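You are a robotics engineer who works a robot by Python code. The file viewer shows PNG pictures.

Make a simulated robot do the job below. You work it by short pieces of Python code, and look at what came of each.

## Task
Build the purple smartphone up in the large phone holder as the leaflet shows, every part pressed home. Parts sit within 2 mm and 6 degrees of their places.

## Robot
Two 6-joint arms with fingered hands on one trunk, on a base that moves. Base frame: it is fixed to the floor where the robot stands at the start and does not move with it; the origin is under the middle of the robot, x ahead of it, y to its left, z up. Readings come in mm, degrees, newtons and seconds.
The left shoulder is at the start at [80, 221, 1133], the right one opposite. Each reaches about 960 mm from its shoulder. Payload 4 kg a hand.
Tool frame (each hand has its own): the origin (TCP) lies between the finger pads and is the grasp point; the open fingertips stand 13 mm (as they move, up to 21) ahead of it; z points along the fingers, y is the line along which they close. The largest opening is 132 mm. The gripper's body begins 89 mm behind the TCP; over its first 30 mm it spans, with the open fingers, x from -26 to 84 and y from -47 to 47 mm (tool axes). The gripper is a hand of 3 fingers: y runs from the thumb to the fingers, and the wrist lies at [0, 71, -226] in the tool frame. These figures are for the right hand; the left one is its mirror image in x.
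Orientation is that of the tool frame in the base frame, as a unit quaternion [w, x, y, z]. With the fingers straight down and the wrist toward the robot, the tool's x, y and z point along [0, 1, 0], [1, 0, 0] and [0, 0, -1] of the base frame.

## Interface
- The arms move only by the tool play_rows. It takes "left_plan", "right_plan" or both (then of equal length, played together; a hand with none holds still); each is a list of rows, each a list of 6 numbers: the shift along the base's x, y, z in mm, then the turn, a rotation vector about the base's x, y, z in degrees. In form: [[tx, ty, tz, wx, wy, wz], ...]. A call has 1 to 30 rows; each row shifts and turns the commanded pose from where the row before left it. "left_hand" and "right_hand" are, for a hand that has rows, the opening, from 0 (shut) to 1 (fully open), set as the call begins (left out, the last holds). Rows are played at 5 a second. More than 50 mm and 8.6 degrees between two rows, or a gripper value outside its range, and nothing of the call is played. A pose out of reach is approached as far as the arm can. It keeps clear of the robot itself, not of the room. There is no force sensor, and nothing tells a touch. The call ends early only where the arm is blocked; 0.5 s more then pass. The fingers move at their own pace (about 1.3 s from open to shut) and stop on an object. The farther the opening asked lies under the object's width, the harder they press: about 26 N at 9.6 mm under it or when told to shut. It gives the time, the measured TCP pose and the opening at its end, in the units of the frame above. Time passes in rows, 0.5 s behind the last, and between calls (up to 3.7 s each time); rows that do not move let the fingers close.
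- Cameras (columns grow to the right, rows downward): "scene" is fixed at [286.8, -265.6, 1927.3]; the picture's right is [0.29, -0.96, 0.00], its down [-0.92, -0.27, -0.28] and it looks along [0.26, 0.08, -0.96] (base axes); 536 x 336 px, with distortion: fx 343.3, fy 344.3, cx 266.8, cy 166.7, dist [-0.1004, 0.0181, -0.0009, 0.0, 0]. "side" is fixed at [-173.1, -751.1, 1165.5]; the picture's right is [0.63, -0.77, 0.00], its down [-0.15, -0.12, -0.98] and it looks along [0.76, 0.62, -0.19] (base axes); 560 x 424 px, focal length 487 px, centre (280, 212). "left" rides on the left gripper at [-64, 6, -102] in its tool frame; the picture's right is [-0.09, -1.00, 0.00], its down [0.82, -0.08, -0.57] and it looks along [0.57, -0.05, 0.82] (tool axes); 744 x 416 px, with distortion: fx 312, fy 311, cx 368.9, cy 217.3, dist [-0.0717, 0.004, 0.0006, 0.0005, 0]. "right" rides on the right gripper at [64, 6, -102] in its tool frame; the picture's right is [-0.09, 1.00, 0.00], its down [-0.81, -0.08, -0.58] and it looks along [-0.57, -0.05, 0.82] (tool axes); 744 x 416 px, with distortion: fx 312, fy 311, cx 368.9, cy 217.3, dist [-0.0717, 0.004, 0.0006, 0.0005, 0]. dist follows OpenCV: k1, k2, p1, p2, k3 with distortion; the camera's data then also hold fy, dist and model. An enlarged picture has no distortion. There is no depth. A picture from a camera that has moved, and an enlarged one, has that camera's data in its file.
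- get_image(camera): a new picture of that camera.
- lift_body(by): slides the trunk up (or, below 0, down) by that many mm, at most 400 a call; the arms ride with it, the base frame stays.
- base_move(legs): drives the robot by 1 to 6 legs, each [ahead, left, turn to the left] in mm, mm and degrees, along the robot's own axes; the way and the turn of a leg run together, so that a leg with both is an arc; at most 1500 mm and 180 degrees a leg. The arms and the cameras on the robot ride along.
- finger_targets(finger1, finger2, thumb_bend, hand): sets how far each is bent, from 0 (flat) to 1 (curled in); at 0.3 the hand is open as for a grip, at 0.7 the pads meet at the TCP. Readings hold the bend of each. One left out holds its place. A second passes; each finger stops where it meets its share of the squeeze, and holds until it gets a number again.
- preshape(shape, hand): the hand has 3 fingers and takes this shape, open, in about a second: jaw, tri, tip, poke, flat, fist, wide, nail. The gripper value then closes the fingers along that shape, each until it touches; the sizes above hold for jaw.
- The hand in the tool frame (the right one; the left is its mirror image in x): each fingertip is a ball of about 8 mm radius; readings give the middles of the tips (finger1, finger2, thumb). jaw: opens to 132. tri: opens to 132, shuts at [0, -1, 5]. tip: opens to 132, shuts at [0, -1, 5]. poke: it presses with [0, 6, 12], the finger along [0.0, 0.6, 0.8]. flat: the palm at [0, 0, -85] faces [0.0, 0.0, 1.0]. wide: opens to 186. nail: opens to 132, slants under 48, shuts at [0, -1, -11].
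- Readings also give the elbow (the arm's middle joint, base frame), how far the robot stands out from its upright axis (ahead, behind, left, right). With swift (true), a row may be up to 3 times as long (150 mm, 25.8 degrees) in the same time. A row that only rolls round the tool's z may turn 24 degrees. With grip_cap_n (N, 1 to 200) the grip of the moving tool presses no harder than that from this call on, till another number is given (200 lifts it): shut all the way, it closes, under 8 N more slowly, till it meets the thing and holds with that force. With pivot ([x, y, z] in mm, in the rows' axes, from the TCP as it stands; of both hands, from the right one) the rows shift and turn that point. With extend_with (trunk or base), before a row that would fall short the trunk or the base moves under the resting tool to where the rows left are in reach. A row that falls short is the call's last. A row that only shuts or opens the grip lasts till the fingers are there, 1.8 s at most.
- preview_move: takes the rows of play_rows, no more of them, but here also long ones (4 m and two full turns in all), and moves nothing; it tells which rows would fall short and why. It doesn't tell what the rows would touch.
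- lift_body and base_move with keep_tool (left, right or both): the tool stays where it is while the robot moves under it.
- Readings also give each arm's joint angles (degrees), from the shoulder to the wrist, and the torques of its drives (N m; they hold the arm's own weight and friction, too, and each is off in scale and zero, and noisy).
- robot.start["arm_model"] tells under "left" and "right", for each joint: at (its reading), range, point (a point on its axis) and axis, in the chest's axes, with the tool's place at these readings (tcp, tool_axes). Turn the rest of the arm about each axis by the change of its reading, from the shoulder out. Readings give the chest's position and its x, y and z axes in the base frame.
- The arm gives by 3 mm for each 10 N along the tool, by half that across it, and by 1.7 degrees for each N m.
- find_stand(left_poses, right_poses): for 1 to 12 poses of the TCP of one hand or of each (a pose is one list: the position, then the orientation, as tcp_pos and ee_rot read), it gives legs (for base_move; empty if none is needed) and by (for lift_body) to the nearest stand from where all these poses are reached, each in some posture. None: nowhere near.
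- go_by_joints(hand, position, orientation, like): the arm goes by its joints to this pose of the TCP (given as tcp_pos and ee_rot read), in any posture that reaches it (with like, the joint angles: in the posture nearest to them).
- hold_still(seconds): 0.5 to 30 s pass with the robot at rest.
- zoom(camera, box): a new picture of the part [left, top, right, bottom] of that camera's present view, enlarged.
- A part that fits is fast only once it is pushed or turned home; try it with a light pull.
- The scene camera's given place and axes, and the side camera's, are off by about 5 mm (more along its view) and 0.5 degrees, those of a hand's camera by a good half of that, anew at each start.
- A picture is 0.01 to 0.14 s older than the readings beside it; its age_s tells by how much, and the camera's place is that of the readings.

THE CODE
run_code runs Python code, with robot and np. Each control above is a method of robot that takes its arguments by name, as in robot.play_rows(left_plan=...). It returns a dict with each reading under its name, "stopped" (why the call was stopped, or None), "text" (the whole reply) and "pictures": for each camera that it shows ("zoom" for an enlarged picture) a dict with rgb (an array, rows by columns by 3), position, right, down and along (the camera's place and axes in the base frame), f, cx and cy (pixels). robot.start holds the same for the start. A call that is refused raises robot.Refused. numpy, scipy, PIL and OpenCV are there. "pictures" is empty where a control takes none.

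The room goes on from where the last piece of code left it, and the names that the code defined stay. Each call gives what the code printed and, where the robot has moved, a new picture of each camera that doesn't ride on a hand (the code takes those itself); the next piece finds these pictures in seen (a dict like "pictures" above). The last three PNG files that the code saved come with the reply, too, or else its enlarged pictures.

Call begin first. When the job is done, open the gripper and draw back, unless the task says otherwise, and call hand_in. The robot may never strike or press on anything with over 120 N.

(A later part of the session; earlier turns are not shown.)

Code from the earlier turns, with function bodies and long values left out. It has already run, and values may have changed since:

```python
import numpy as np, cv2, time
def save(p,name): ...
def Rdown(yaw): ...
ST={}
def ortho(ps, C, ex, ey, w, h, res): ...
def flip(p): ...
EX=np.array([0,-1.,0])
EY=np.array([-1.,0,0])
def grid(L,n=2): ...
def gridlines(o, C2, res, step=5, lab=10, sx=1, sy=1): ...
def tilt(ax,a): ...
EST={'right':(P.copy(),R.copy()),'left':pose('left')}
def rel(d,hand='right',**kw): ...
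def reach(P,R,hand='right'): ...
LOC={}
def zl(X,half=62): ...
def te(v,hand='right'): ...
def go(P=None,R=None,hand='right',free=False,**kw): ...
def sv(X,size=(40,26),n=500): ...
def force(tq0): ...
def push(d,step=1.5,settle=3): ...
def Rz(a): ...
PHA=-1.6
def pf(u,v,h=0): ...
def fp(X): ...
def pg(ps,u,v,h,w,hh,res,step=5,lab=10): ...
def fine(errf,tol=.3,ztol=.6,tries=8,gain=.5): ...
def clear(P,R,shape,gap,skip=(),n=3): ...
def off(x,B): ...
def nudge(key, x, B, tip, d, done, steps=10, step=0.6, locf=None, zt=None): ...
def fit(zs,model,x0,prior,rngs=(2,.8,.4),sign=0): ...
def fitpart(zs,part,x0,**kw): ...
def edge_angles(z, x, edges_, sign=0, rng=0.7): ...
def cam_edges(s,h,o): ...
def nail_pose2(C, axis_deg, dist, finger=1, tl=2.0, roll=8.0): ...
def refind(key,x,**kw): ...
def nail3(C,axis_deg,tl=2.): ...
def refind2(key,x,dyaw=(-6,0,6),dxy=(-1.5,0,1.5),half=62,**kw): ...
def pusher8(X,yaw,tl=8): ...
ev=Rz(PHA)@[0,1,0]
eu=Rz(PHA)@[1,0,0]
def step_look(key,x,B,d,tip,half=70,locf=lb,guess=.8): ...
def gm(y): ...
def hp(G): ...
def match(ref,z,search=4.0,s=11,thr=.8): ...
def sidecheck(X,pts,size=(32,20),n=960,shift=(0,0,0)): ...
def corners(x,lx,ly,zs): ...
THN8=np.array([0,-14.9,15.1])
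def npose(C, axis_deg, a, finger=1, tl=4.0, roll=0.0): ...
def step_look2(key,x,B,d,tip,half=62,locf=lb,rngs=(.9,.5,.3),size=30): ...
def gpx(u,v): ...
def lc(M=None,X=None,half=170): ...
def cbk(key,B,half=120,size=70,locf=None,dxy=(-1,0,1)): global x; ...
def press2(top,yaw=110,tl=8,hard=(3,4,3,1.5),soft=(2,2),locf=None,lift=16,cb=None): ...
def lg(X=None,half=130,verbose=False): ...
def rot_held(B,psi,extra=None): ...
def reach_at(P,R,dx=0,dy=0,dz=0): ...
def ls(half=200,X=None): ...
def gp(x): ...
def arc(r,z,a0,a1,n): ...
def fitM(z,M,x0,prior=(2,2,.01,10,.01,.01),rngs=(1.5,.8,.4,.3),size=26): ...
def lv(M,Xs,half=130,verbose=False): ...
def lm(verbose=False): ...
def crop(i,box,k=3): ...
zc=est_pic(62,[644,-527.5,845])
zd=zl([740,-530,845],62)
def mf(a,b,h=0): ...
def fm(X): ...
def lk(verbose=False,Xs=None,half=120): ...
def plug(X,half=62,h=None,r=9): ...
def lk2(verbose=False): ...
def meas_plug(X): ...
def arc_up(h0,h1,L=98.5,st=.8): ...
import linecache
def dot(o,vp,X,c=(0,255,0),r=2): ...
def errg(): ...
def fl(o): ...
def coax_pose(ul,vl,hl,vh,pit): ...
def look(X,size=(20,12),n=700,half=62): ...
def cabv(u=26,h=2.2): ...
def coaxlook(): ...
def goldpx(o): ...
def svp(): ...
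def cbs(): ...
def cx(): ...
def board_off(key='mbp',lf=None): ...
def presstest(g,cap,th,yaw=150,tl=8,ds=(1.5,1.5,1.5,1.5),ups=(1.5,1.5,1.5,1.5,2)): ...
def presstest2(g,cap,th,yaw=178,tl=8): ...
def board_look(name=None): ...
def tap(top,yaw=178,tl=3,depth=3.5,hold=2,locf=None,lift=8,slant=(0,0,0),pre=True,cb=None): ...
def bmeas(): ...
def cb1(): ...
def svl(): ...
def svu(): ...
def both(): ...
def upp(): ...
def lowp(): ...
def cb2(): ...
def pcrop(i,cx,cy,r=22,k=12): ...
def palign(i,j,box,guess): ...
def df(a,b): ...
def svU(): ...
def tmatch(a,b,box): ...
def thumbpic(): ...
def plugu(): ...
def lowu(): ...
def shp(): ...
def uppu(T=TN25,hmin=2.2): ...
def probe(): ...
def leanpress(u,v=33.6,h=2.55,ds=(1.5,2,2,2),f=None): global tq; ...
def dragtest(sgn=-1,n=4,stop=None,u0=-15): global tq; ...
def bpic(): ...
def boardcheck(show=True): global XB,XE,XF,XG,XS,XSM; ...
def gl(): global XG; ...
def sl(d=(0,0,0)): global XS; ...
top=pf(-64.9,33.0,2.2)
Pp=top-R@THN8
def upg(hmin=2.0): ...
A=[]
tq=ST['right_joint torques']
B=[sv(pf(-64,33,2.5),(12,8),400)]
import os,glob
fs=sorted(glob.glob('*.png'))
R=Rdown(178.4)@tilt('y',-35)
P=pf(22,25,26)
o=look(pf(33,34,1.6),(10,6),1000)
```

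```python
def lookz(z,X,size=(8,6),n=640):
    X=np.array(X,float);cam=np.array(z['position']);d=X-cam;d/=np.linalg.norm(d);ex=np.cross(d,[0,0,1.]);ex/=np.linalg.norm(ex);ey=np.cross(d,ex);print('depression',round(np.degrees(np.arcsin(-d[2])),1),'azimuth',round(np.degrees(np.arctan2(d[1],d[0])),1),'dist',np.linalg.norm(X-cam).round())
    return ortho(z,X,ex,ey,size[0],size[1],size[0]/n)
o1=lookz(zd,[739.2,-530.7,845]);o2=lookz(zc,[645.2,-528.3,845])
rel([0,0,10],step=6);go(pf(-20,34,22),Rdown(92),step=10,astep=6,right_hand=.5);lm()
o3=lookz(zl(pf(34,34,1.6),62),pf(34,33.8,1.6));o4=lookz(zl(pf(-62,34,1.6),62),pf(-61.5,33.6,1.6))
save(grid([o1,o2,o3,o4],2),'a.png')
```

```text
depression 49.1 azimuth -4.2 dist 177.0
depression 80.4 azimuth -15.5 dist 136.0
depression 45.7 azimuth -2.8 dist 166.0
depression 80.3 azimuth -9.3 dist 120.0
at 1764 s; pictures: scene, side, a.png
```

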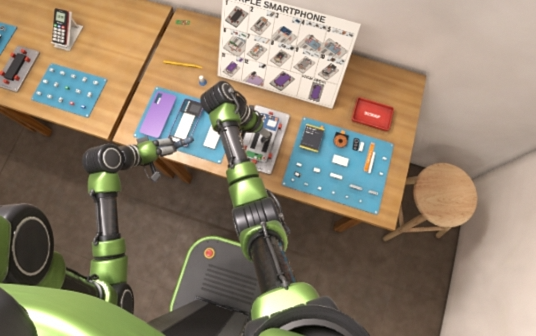

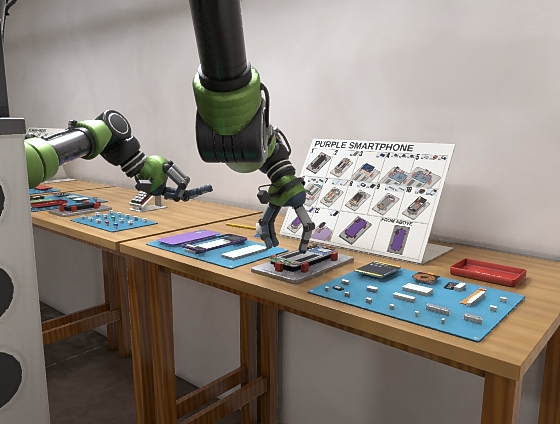

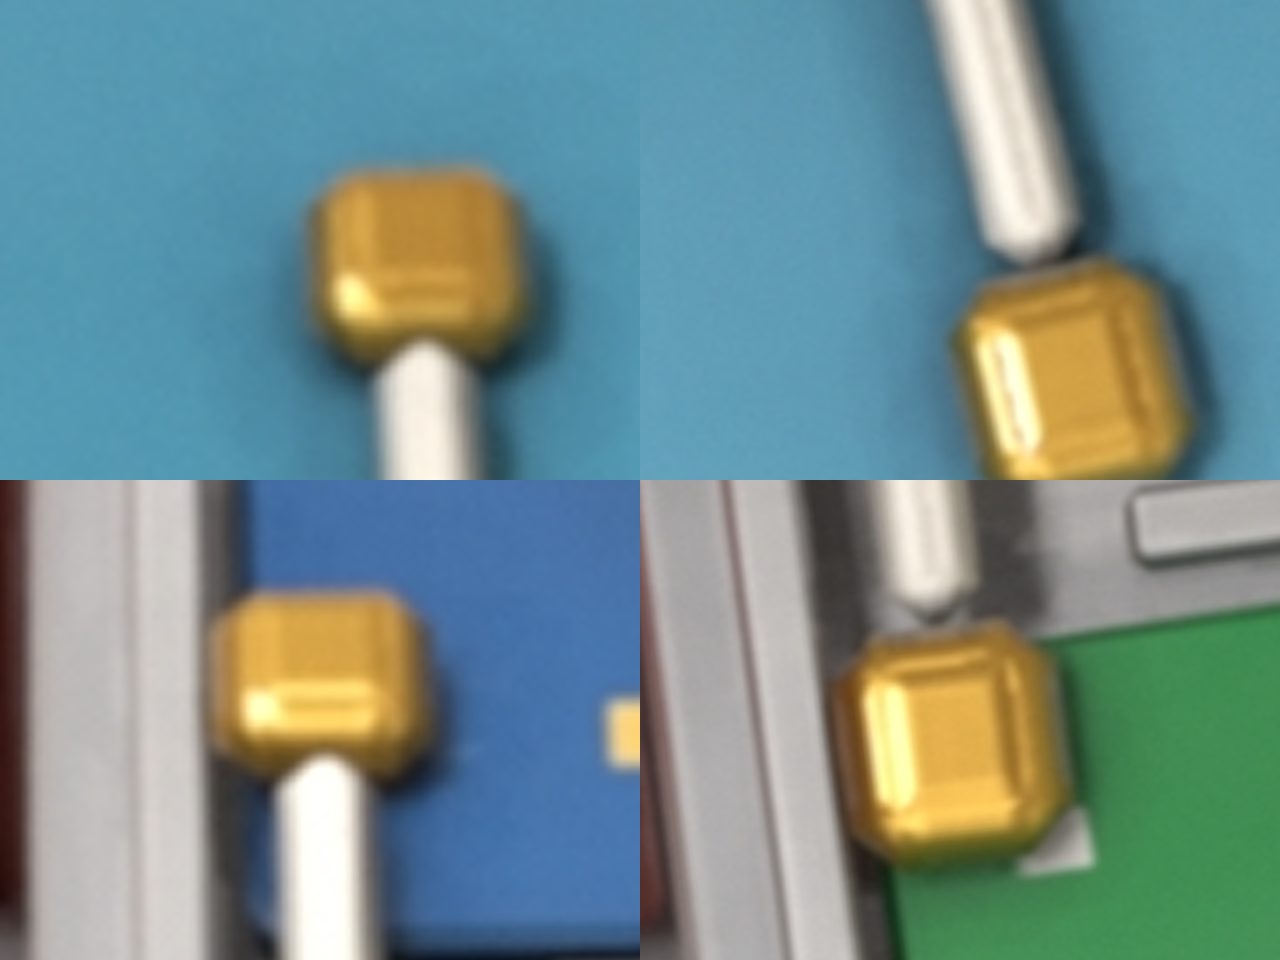

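```python
R=Rdown(98)@tilt('x',-3);top=pf(-64,33.4,2.3);Pp=top-R@THN8;print(clear(Pp,R,'jaw',10.5,n=4),reach(Pp,R)[0])
go(Pp+[0,0,12],R,step=10,astep=5,right_hand=.08);lg();go(Pp+[0,0,2.5],R,step=4);lg();print(fp(te(THN8)))
def rl(hmin=2.0,vu=33):
    keep=EST['right'];EST['right']=(keep[0]+[0,0,max(0,hmin-fp(te(THN8))[2])],keep[1]);lg();t=fp(te(THN8));A.append(look(pf(34.3,vu-1,1.8),(10,6),400));B.append(sv(pf(-62,32,2.5),(12,7.2),400));EST['right']=keep;print(t,round(force(tq),1))
A=[];B=[];tq=ST['right_joint torques'];rl()
push(list((top-te(THN8))*[.7,.7,1]),step=1);rl();push([0,0,-.7]);rl()
push(list(-ev*.7),step=.7,settle=2);rl()
save(grid(A+B,4),'a.png')
```

```text
[(0.7, 'wallL', 'thn'), (1.4, 'gb', 'thn'), (2.1, 'cl3', 'thn'), (2.4, 'floor', 'thn')] 3.757545003777821
[-64.58  33.84   5.22]
[-64.6   33.84   5.22] 0.0
[-64.47  33.43   2.12] -0.2
[-64.48  33.57   1.92] -0.6
[-64.83  33.26   2.02] 0.5
at 1771 s; pictures: scene, side, a.png
```

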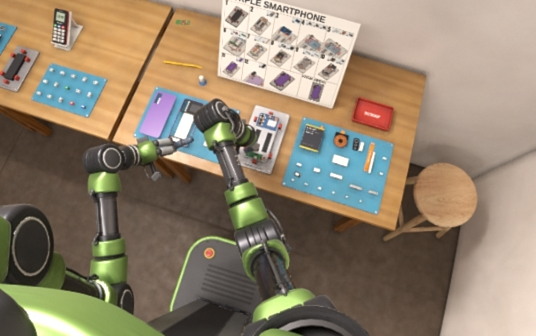

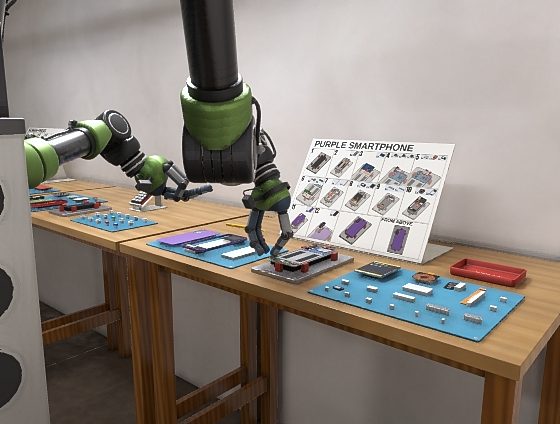

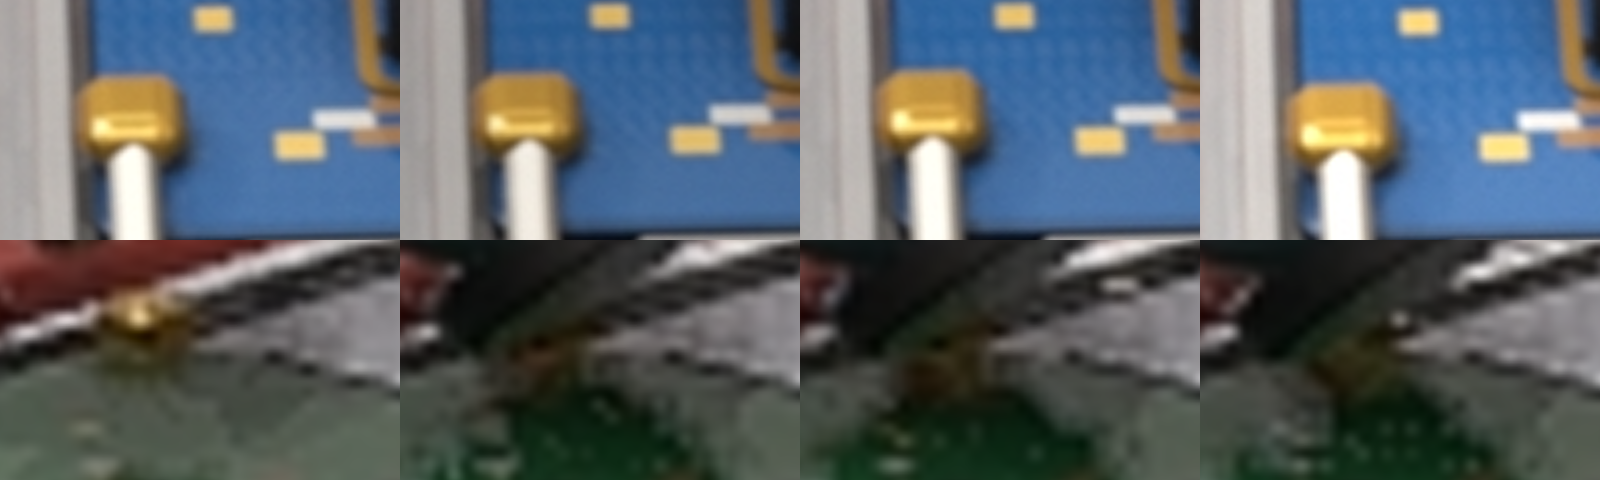

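```python
A=[];B=[]
for k in range(4): push(list(-ev*.6+[0,0,-.05]),step=.7,settle=2);rl()
save(grid(A+B,4),'a.png')
```

```text
[-64.55  32.58   1.93] 1.5
[-64.56  32.59   2.09] 1.4
[-64.11  31.32   2.15] 2.3
[-64.46  30.72   1.64] 1.7
at 1774 s; pictures: scene, side, a.png
```

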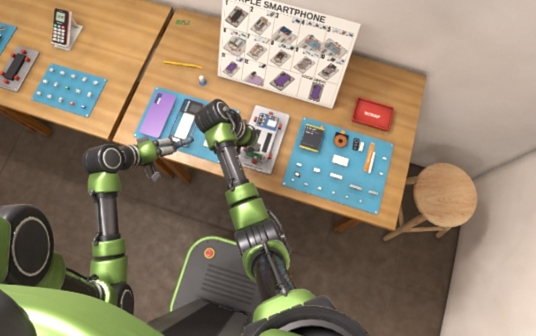

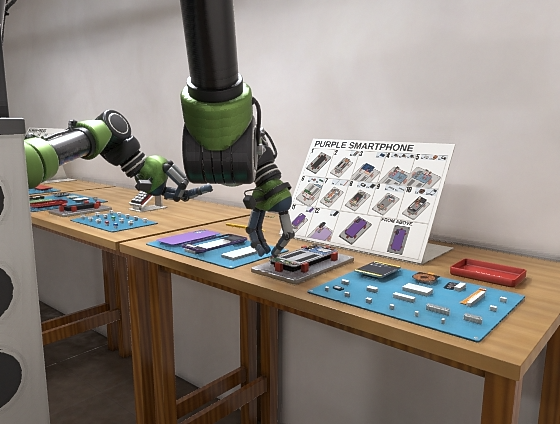

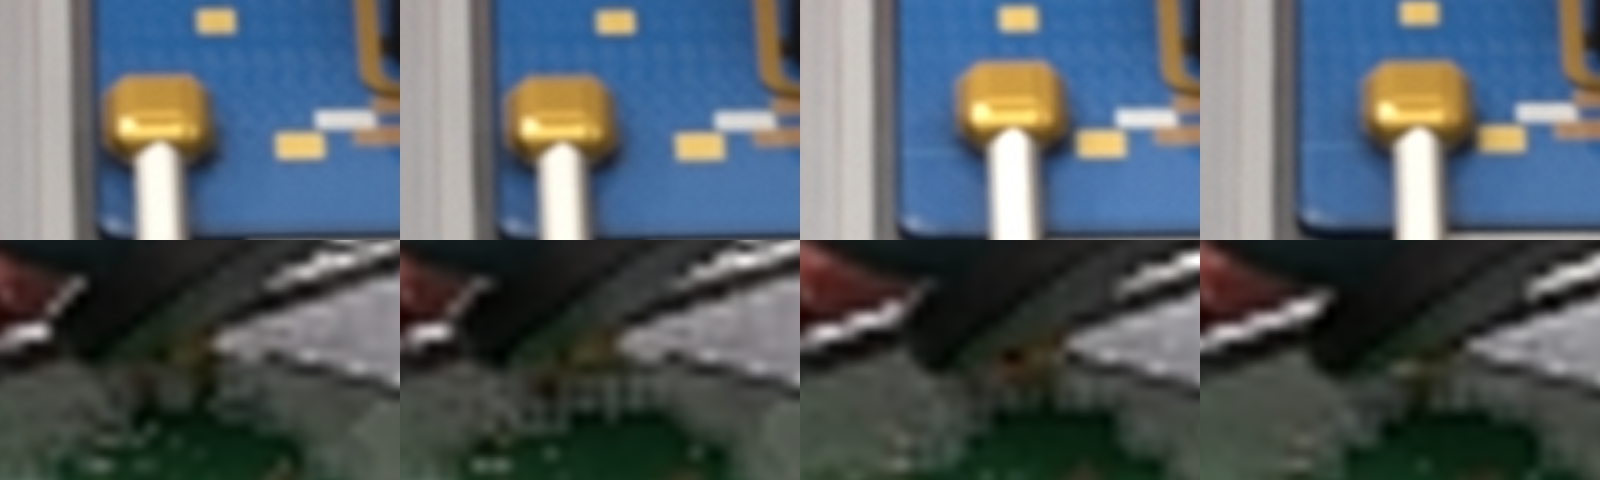

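```python
def cabline(us=(-35,-10,15)):
    out=[]
    for u in us:
        z=zl(pf(u,31,1.7),62);o=ortho([z],pf(u,31,1.7),Rz(PHA)@EX,Rz(PHA)@EY,10,4,.02).astype(float);pr_=(o[...,0]-o[...,2]).mean(0);pr_=cv2.GaussianBlur(pr_[None],(0,0),6)[0];pr_-=np.median(pr_);w=np.clip(pr_-.45*pr_.max(),0,None);out.append(31-((w*np.arange(len(w))).sum()/w.sum()-250)*.02)
    return np.array(out)
push([0,0,2.5],step=1,settle=4);lg();print(fp(te(THN8)));vs=cabline();print(vs);c=np.polyfit((-35,-10,15),vs,1);print(np.polyval(c,[-62,34]))
save(grid([cabv(-35,1.7),cabv(-10,1.7),cabv(15,1.7)],3),'a.png');save(flip(LOC['p']),'b.png');save(sv(pf(-62,32,2.5),(12,7.2),800),'c.png')
```

```text
[-64.31  30.37   3.54]
[28.67 28.63 29.09]
[28.37 29.17]
at 1775 s; pictures: scene, side, a.png, b.png, c.png
```

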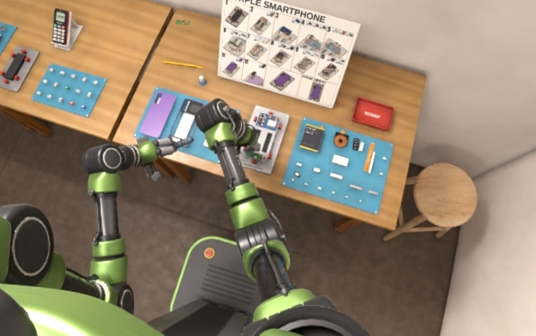

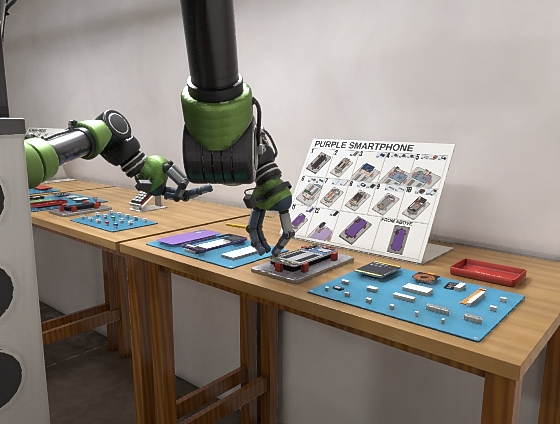

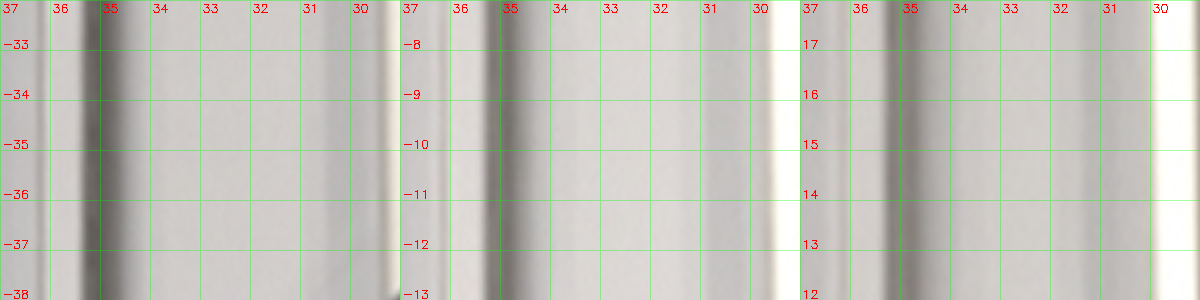

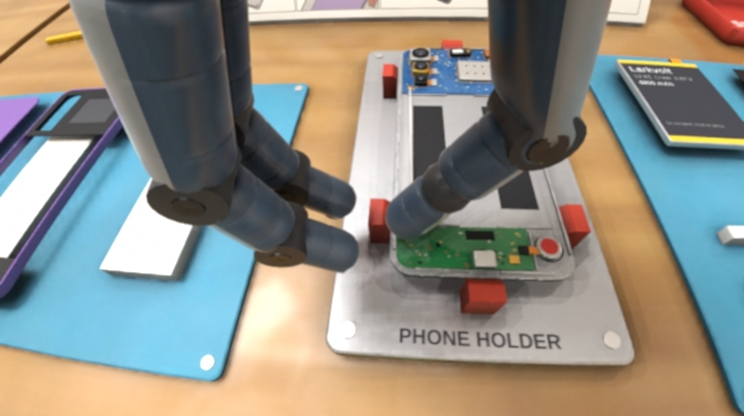

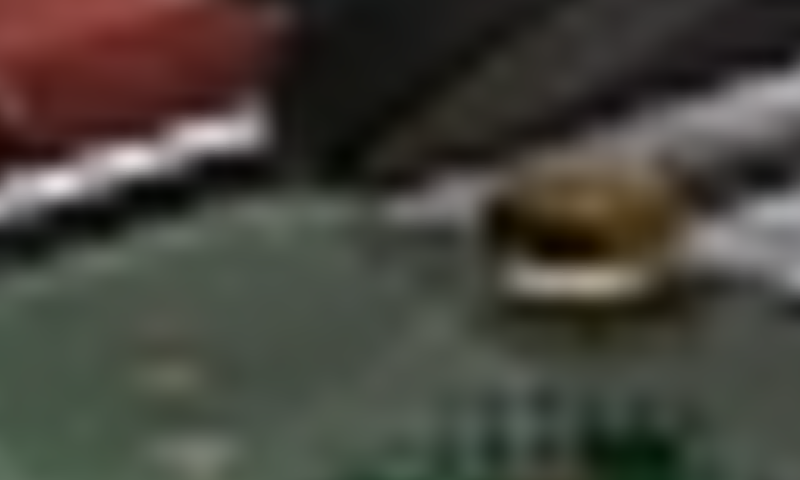

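```python
rel([0,0,8],step=4);go(pf(-30,28,24),Rdown(96),step=8,right_hand=.4);lc()
def both(v=31): return [pg([zl(pf(34,v,1.6),62)],34,v,1.6,14,14,.03,1,5),pg([zl(pf(-62,v,1.6),62)],-62,v,1.6,14,14,.03,1,5)]
save(grid(both()),'a.png')
```

```text
at 1778 s; pictures: scene, side, a.png
```

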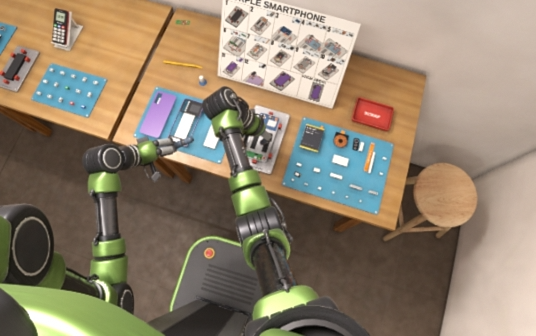

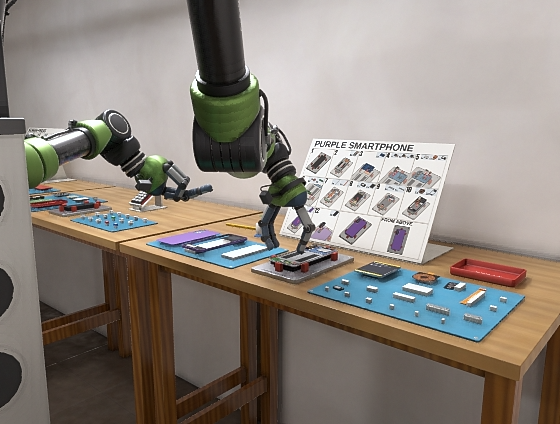

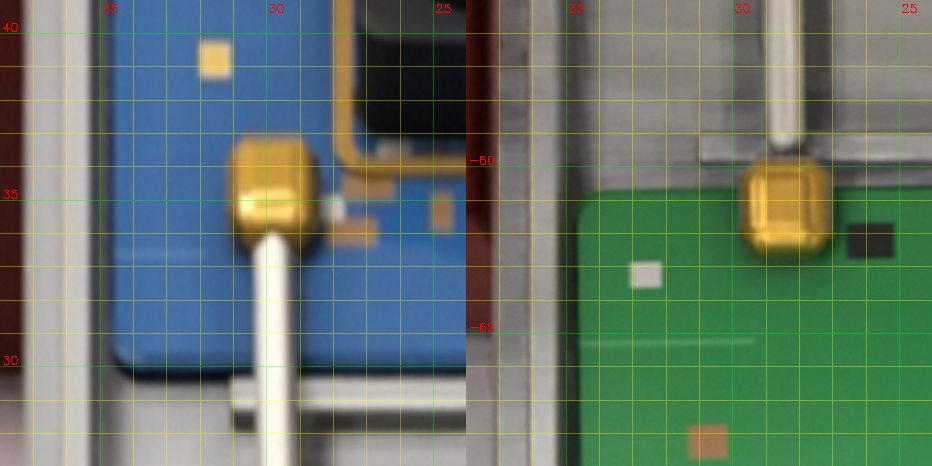

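```python
def towall(v0=26,vend=33.0,u0=-13):
    R=Rdown(90)@tilt('x',-6);top=pf(u0,v0,1.15);Pp=top-R@THN8
    go(Pp+[0,0,12],R,step=10,astep=6,right_hand=.08);lm();go(Pp+[0,0,3],R,step=4);lm();push(list(top-te(THN8)),step=1);lm();print(fp(te(THN8)))
    for k in range(10):
        c=fp(te(THN8));rem=vend-c[1]
        if rem<.35: break
        push(list(ev*min(rem,2.0 if rem>3 else .8)+[0,0,np.clip(1.15-c[2],-.3,.3)]),step=.7,settle=2);lm();Xh=plug(pf(34.5,min(33.5,max(29,c[1]+1.5)),1.6),r=3);print(fp(te(THN8)),None if Xh is None else fp(Xh))
    push(list(-ev*2+[0,0,.3]),step=1,settle=0);push([0,0,8],step=3,settle=0)
    go(pf(-30,28,24),Rdown(96),step=8,right_hand=.4);lc();save(grid(both(32)),'a.png')
towall()
```

```text
[-13.19  26.34   1.93]
[-12.64  28.13   1.74] [35.28 28.92  1.6 ]
[-13.18  30.4    1.32] [34.97 30.87  1.6 ]
[-13.16  30.88   1.49] [35.03 32.76  1.6 ]
[-13.28  31.44   0.78] [35.   33.34  1.6 ]
[-12.39  32.41   1.22] [35.07 33.88  1.6 ]
[-12.53  33.44   1.4 ] [34.99 33.86  1.6 ]
at 1792 s; pictures: scene, side, a.png
```

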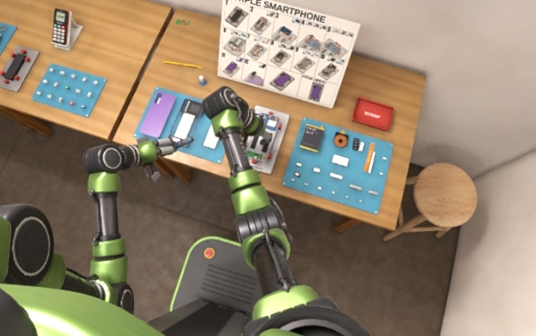

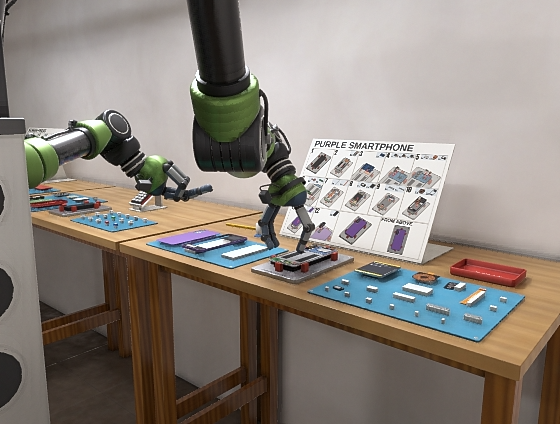

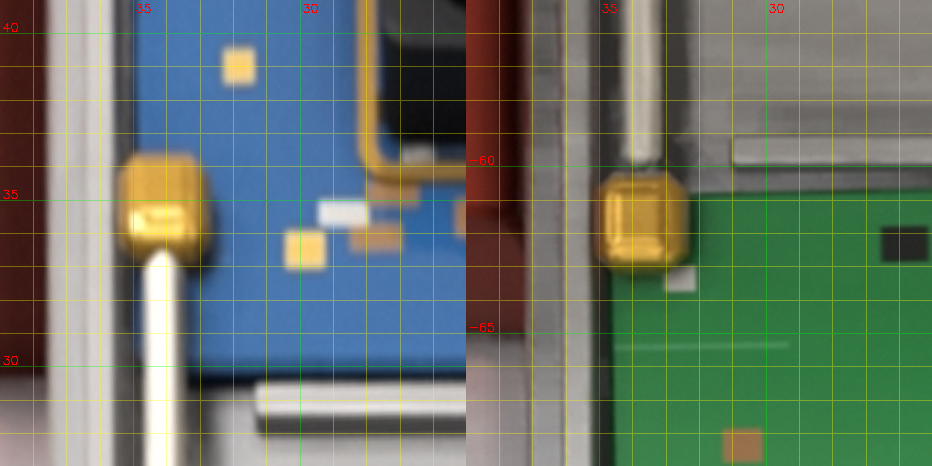

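```python
A=[];leanpress(-10,34.3,2.4,ds=(1,1.2,1.5));save(grid(A,5),'a.png')
```

```text
nail [-10.1   33.91   5.17] plug 34.82 33.98 F 0.0
nail [-9.86 33.95  2.1 ] plug 34.8 34.04 F 2.7
nail [-9.73 33.91  1.81] plug 34.72 33.96 F 3.9
nail [-9.77 33.75  2.16] plug 34.66 33.84 F 6.7
nail [-10.46  33.59   5.21] plug 34.86 34.0 F 0.2
at 1805 s; pictures: scene, side, a.png
```

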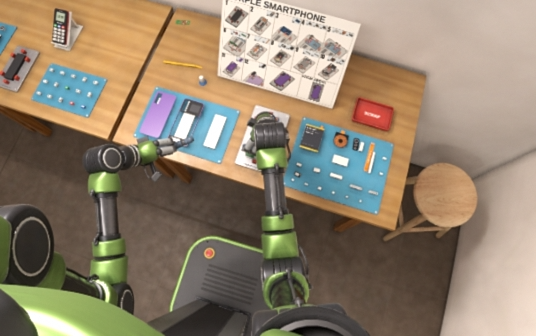

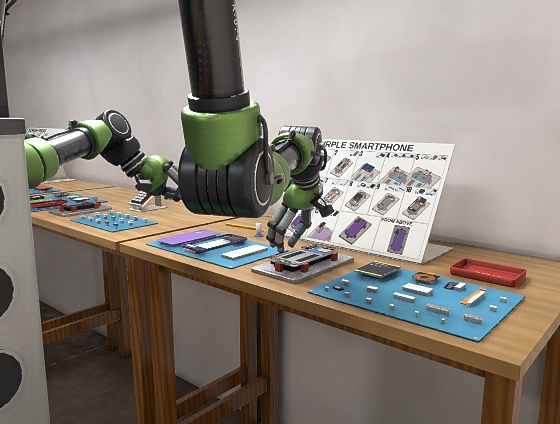

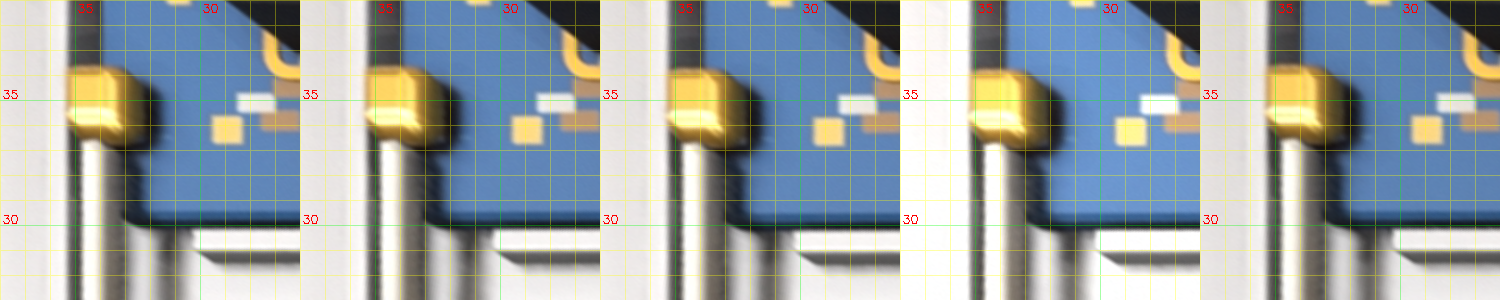

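```python
A=[];u=dragtest(-1,5,stop=33.9)
R40=Rdown(178.4)@tilt('y',-40)@tilt('x',-2);CN=np.array([3.5,-24.,15.1]);top=pf(u-96.3,32.5,2.3);Pp=top-R40@CN
print(reach(Pp,R40)[0],reach(Pp+[0,0,15],R40)[0],clear(Pp,R40,'jaw',26,skip=('floor',),n=5),fp(Pp+R40@[12,21,5]))
rel([0,0,12],step=6);go(Pp+[0,0,16],R40,step=10,astep=6,right_hand=.2);lg(verbose=True);print(fp(te(CN)));ls();print(fp(te(CN)))
save(flip(LOC['p']),'a.png');o=look(te(CN),(20,12),800);dot(o,LOC['vp'],te(CN),(255,0,0),3);save(o,'b.png');save(sv(te(CN),(30,20),800),'c.png')
```

```text
nail [-15.03  33.4    4.61] plug 34.78 33.94 F 0.0
nail [-15.27  33.73   2.11] plug 34.74 33.94 F 0.5
nail [-15.29  33.72   2.09] plug 34.74 33.94 F 1.4
nail [-16.25  33.71   1.83] plug 33.58 33.86 F 2.0
nail [-16.06  32.92   4.31] plug 33.96 32.7 F -0.6
11.744037206211203 13.26803708732146 [(1.1, 'gb', 'thn'), (2.5, 'wallL', 'thn'), (3.5, 'cl3', 'thn'), (9.8, 'wallB', 'th'), (11.6, 'cl6', 'f1')] [-106.96   18.49    5.77]
loc n 49 [ 0.12  0.08  0.04  0.   -0.06  0.04] res 0.012
[-62.51  32.57  18.25]
[-62.54  32.62  18.29]
at 1818 s; pictures: scene, side, a.png, b.png, c.png
```

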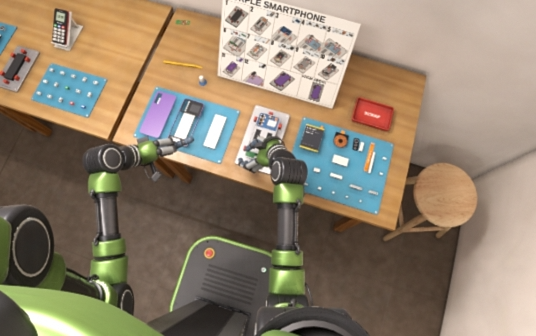

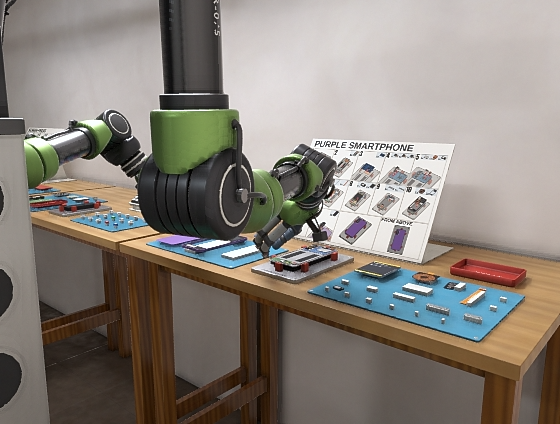

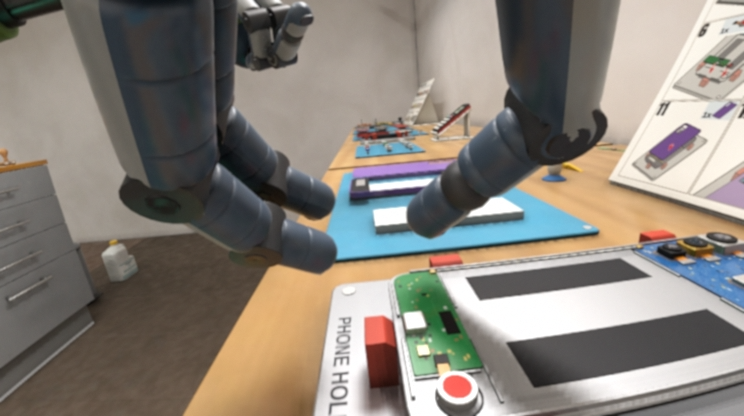

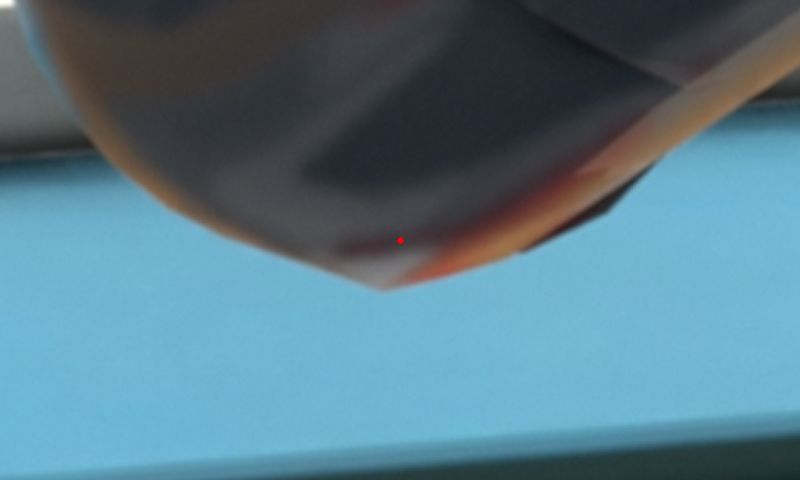

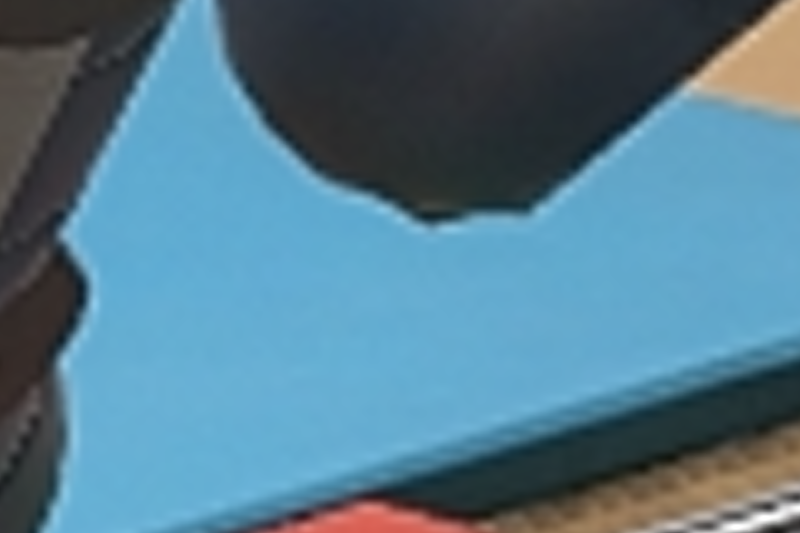

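```python
rel([0,0,8],step=6);go(pf(-30,28,26),Rdown(96),step=8,astep=8,right_hand=.4);lc();save(grid(both(32)),'a.png')
Lo=fp(plug(pf(-62,33,1.65),r=3));Up=fp(plug(pf(34,33,1.65),r=2.5));print(Lo,Up)
R=Rdown(96)@tilt('x',-3);top=pf(Lo[0]-2.0,Lo[1]-1.35+.2,2.3);Pp=top-R@THN8;print(fp(top),reach(Pp,R)[0])
go(Pp+[0,0,10],R,step=10,astep=5,right_hand=.08);lg();go(Pp+[0,0,1.5],R,step=4);lg();print(fp(te(THN8)))
fine(lambda: (lg(),top+[0,0,.9]-te(THN8))[1],tol=.3,ztol=.4,tries=5,gain=.7)
A=[];B=[];tq=ST['right_joint torques'];rl(vu=Up[1])
push([0,0,-1.3]);rl(vu=Up[1]);push(list(-ev*.7+[0,0,-.1]),step=.7,settle=2);rl(vu=Up[1])
save(grid(A+B,3),'b.png')
```

```text
[-62.29  32.69   1.65] [34.19 32.61  1.65]
[-64.29  31.54   2.3 ] 3.1684170782807684
[-64.63  31.66   3.6 ]
  e [ 0.33 -0.13 -0.4 ];  e [ 0.32 -0.22 -0.39];  e [-0.84  0.13  0.25];  e [ 0.1  -0.04 -0.19]; ok
[-64.39  31.56   3.39] 0.0
[-64.16  30.91   1.62] 0.8
[-64.17  30.95   1.67] -0.2
at 1830 s; pictures: scene, side, a.png, b.png
```

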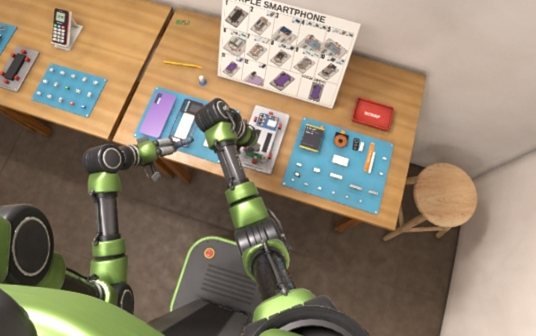

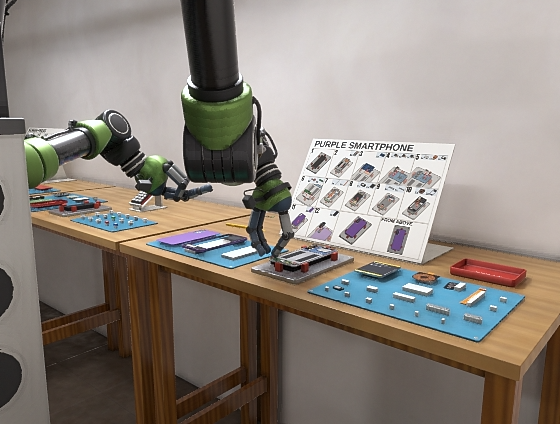

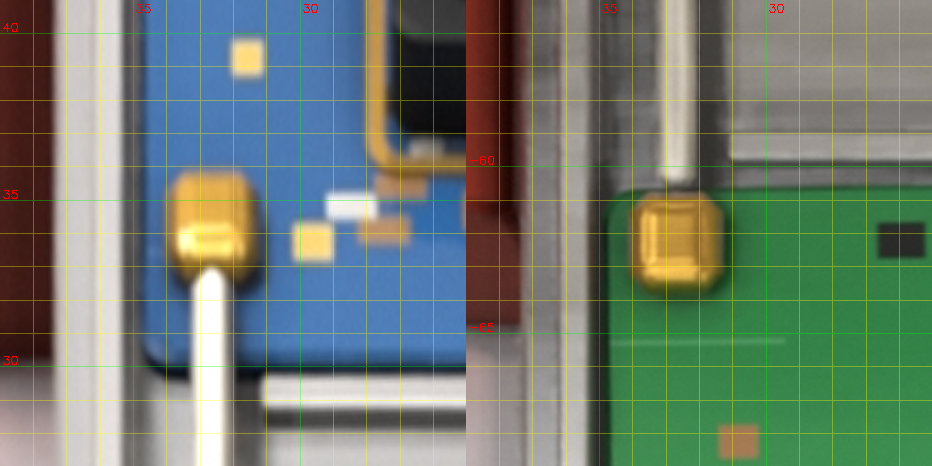

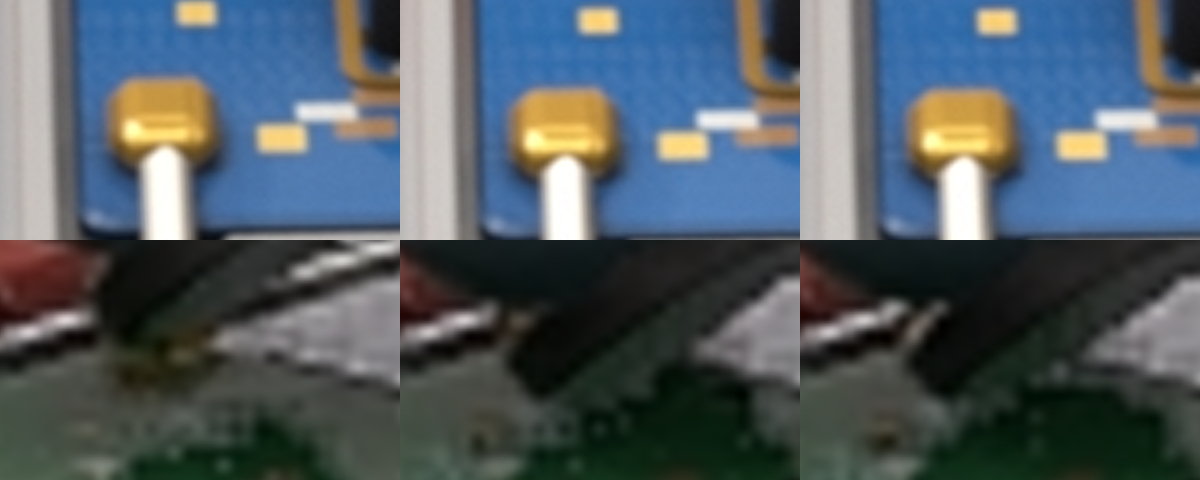

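```python
def lowv():
    us=(-38,-15,10);vs=cabline(us);c=np.polyfit(us,vs,1);print('cable',vs.round(2),np.polyval(c,[-62.3,34]).round(2));return np.polyval(c,-62.3)
push([0,0,3],step=1,settle=3);lg();v=lowv();print(fp(te(THN8)))
save(grid([cabv(-35,1.7),cabv(-10,1.7),cabv(15,1.7)],3),'a.png')
```

```text
cable [32.67 32.38 32.2 ] [32.88 31.94]
[-63.84  30.94   4.43]
at 1831 s; pictures: scene, side, a.png
```

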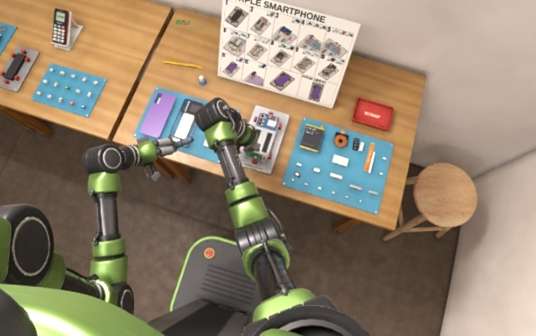

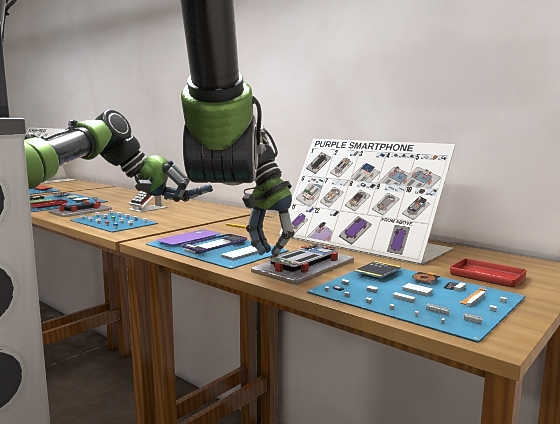

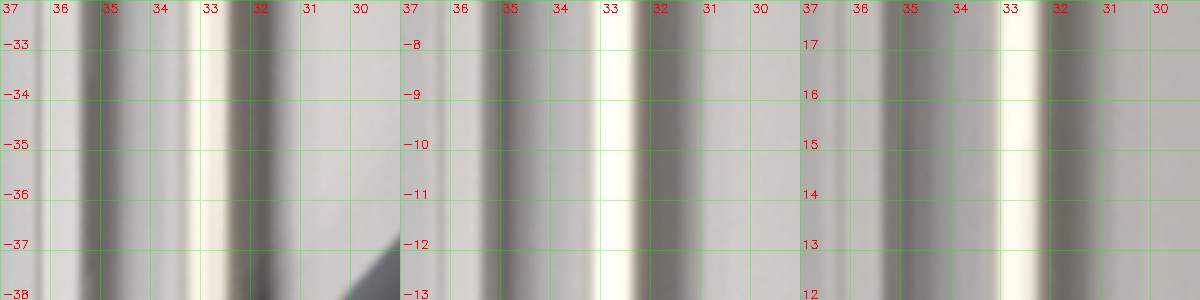

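```python
def seat_nail(u,v,h=2.15):
    for k in range(10):
        c=fp(te(THN8));ok=abs(c[1]-v)<.2
        if c[2]<h+.15: break
        dz=-.5 if (ok or c[2]>3.3) else 0
        push(list(ev*np.clip(v-c[1],-1,1)*.8+eu*np.clip(u-c[0],-1,1)*.4+[0,0,dz]),step=1,settle=2);lg();print(fp(te(THN8)))
seat_nail(-64.2,31.9)
A=[];B=[];tq=ST['right_joint torques'];rl(vu=32.6)
save(grid(A+B,2),'b.png')
```

```text
[-63.94  31.59   3.76]
[-64.1   32.12   3.44]
[-64.03  32.21   3.36]
[-63.79  31.72   2.78]
[-64.72  31.63   2.  ]
[-64.74  31.63   2.  ] 0.0
at 1834 s; pictures: scene, side, b.png
```

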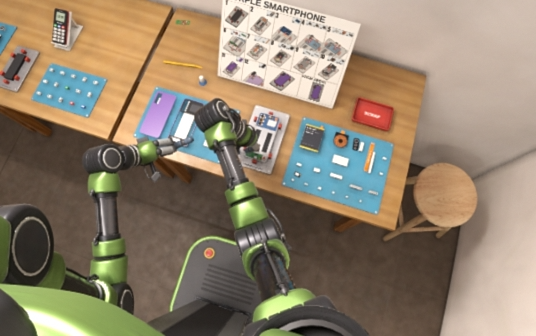

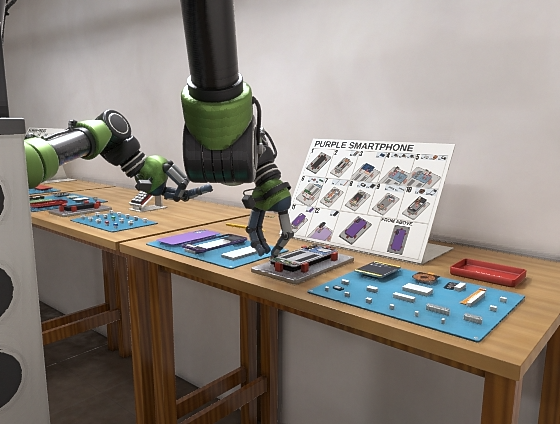

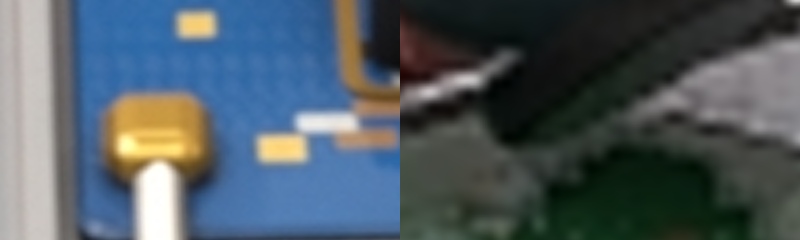

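```python
A=[];B=[]
push([0,0,-.5],settle=1);rl(vu=32.6)
for k in range(3): push(list(-ev*.7+[0,0,-.1]),step=.7,settle=1);rl(vu=32.6)
save(grid(A+B,4),'a.png')
```

```text
[-64.83  31.63   1.95] -0.2
[-64.6   31.34   1.61] 0.7
[-64.54  31.01   1.28] -0.6
[-64.37  30.32   1.56] 0.8
at 1837 s; pictures: scene, side, a.png
```

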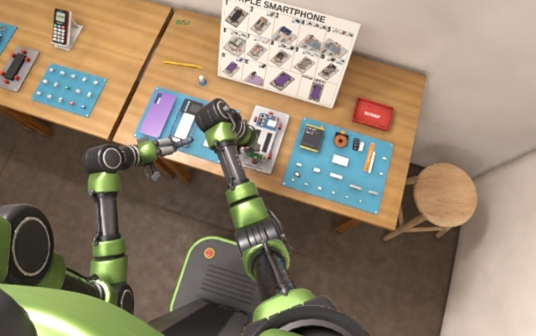

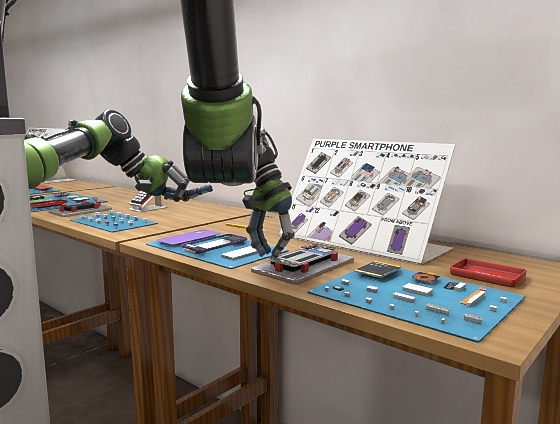

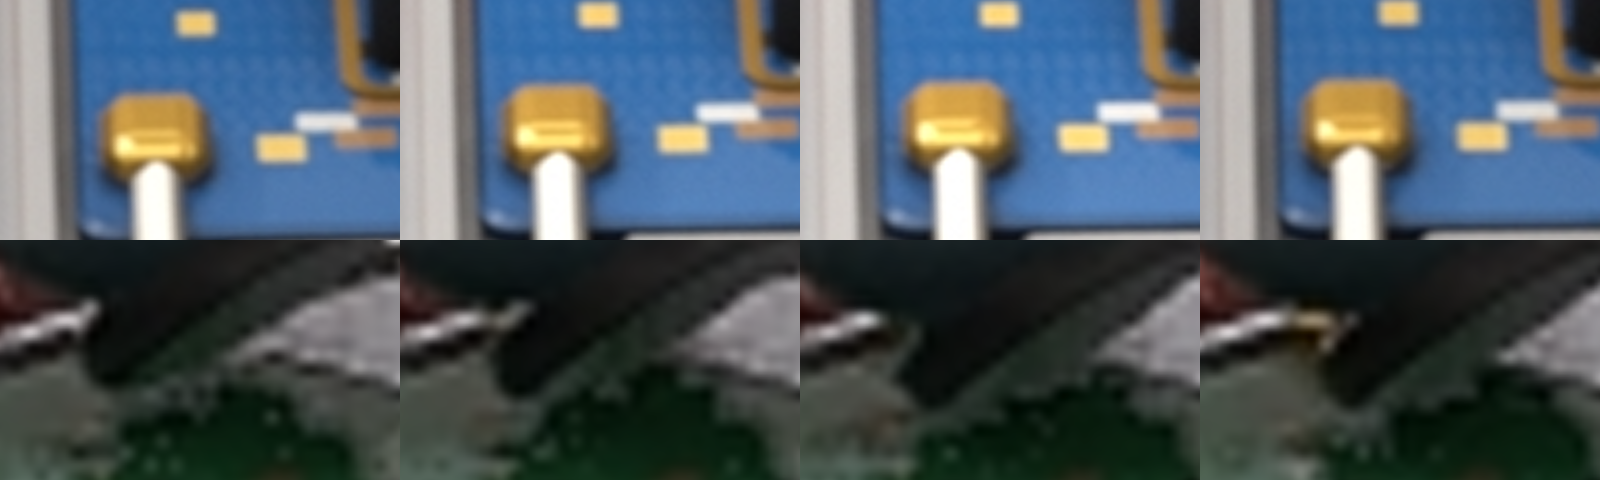

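```python
push([0,0,2.6],step=1,settle=3);lg();print(fp(te(THN8)));o=cabv(-35,1.7);q=cabline((-38,));print(q+.2)
ve=q[0]+.2+.1-1.35;print('edge',ve)
seat_nail(-63.6,ve+.7,2.2)
A=[];B=[];tq=ST['right_joint torques'];rl(vu=32.6)
push([0,0,-.5],settle=1);rl(vu=32.6)
for k in range(2): push(list(-ev*.7+[0,0,-.1]),step=.7,settle=1);rl(vu=32.6)
save(grid(A+B,4),'a.png');save(o,'b.png')
```

```text
[-64.64  29.86   3.62]
[33.45]
edge 32.198843256797275
[-64.79  30.54   3.07]
[-63.89  31.31   3.2 ]
[-63.9   31.73   3.52]
[-64.3   32.9    2.98]
[-64.03  32.69   2.5 ]
[-63.32  33.04   2.32]
[-63.32  33.04   2.31] 0.0
[-63.2   33.29   2.15] 1.7
[-63.13  32.95   2.04] 2.3
[-62.97  32.57   1.99] 2.8
at 1845 s; pictures: scene, side, a.png, b.png
```

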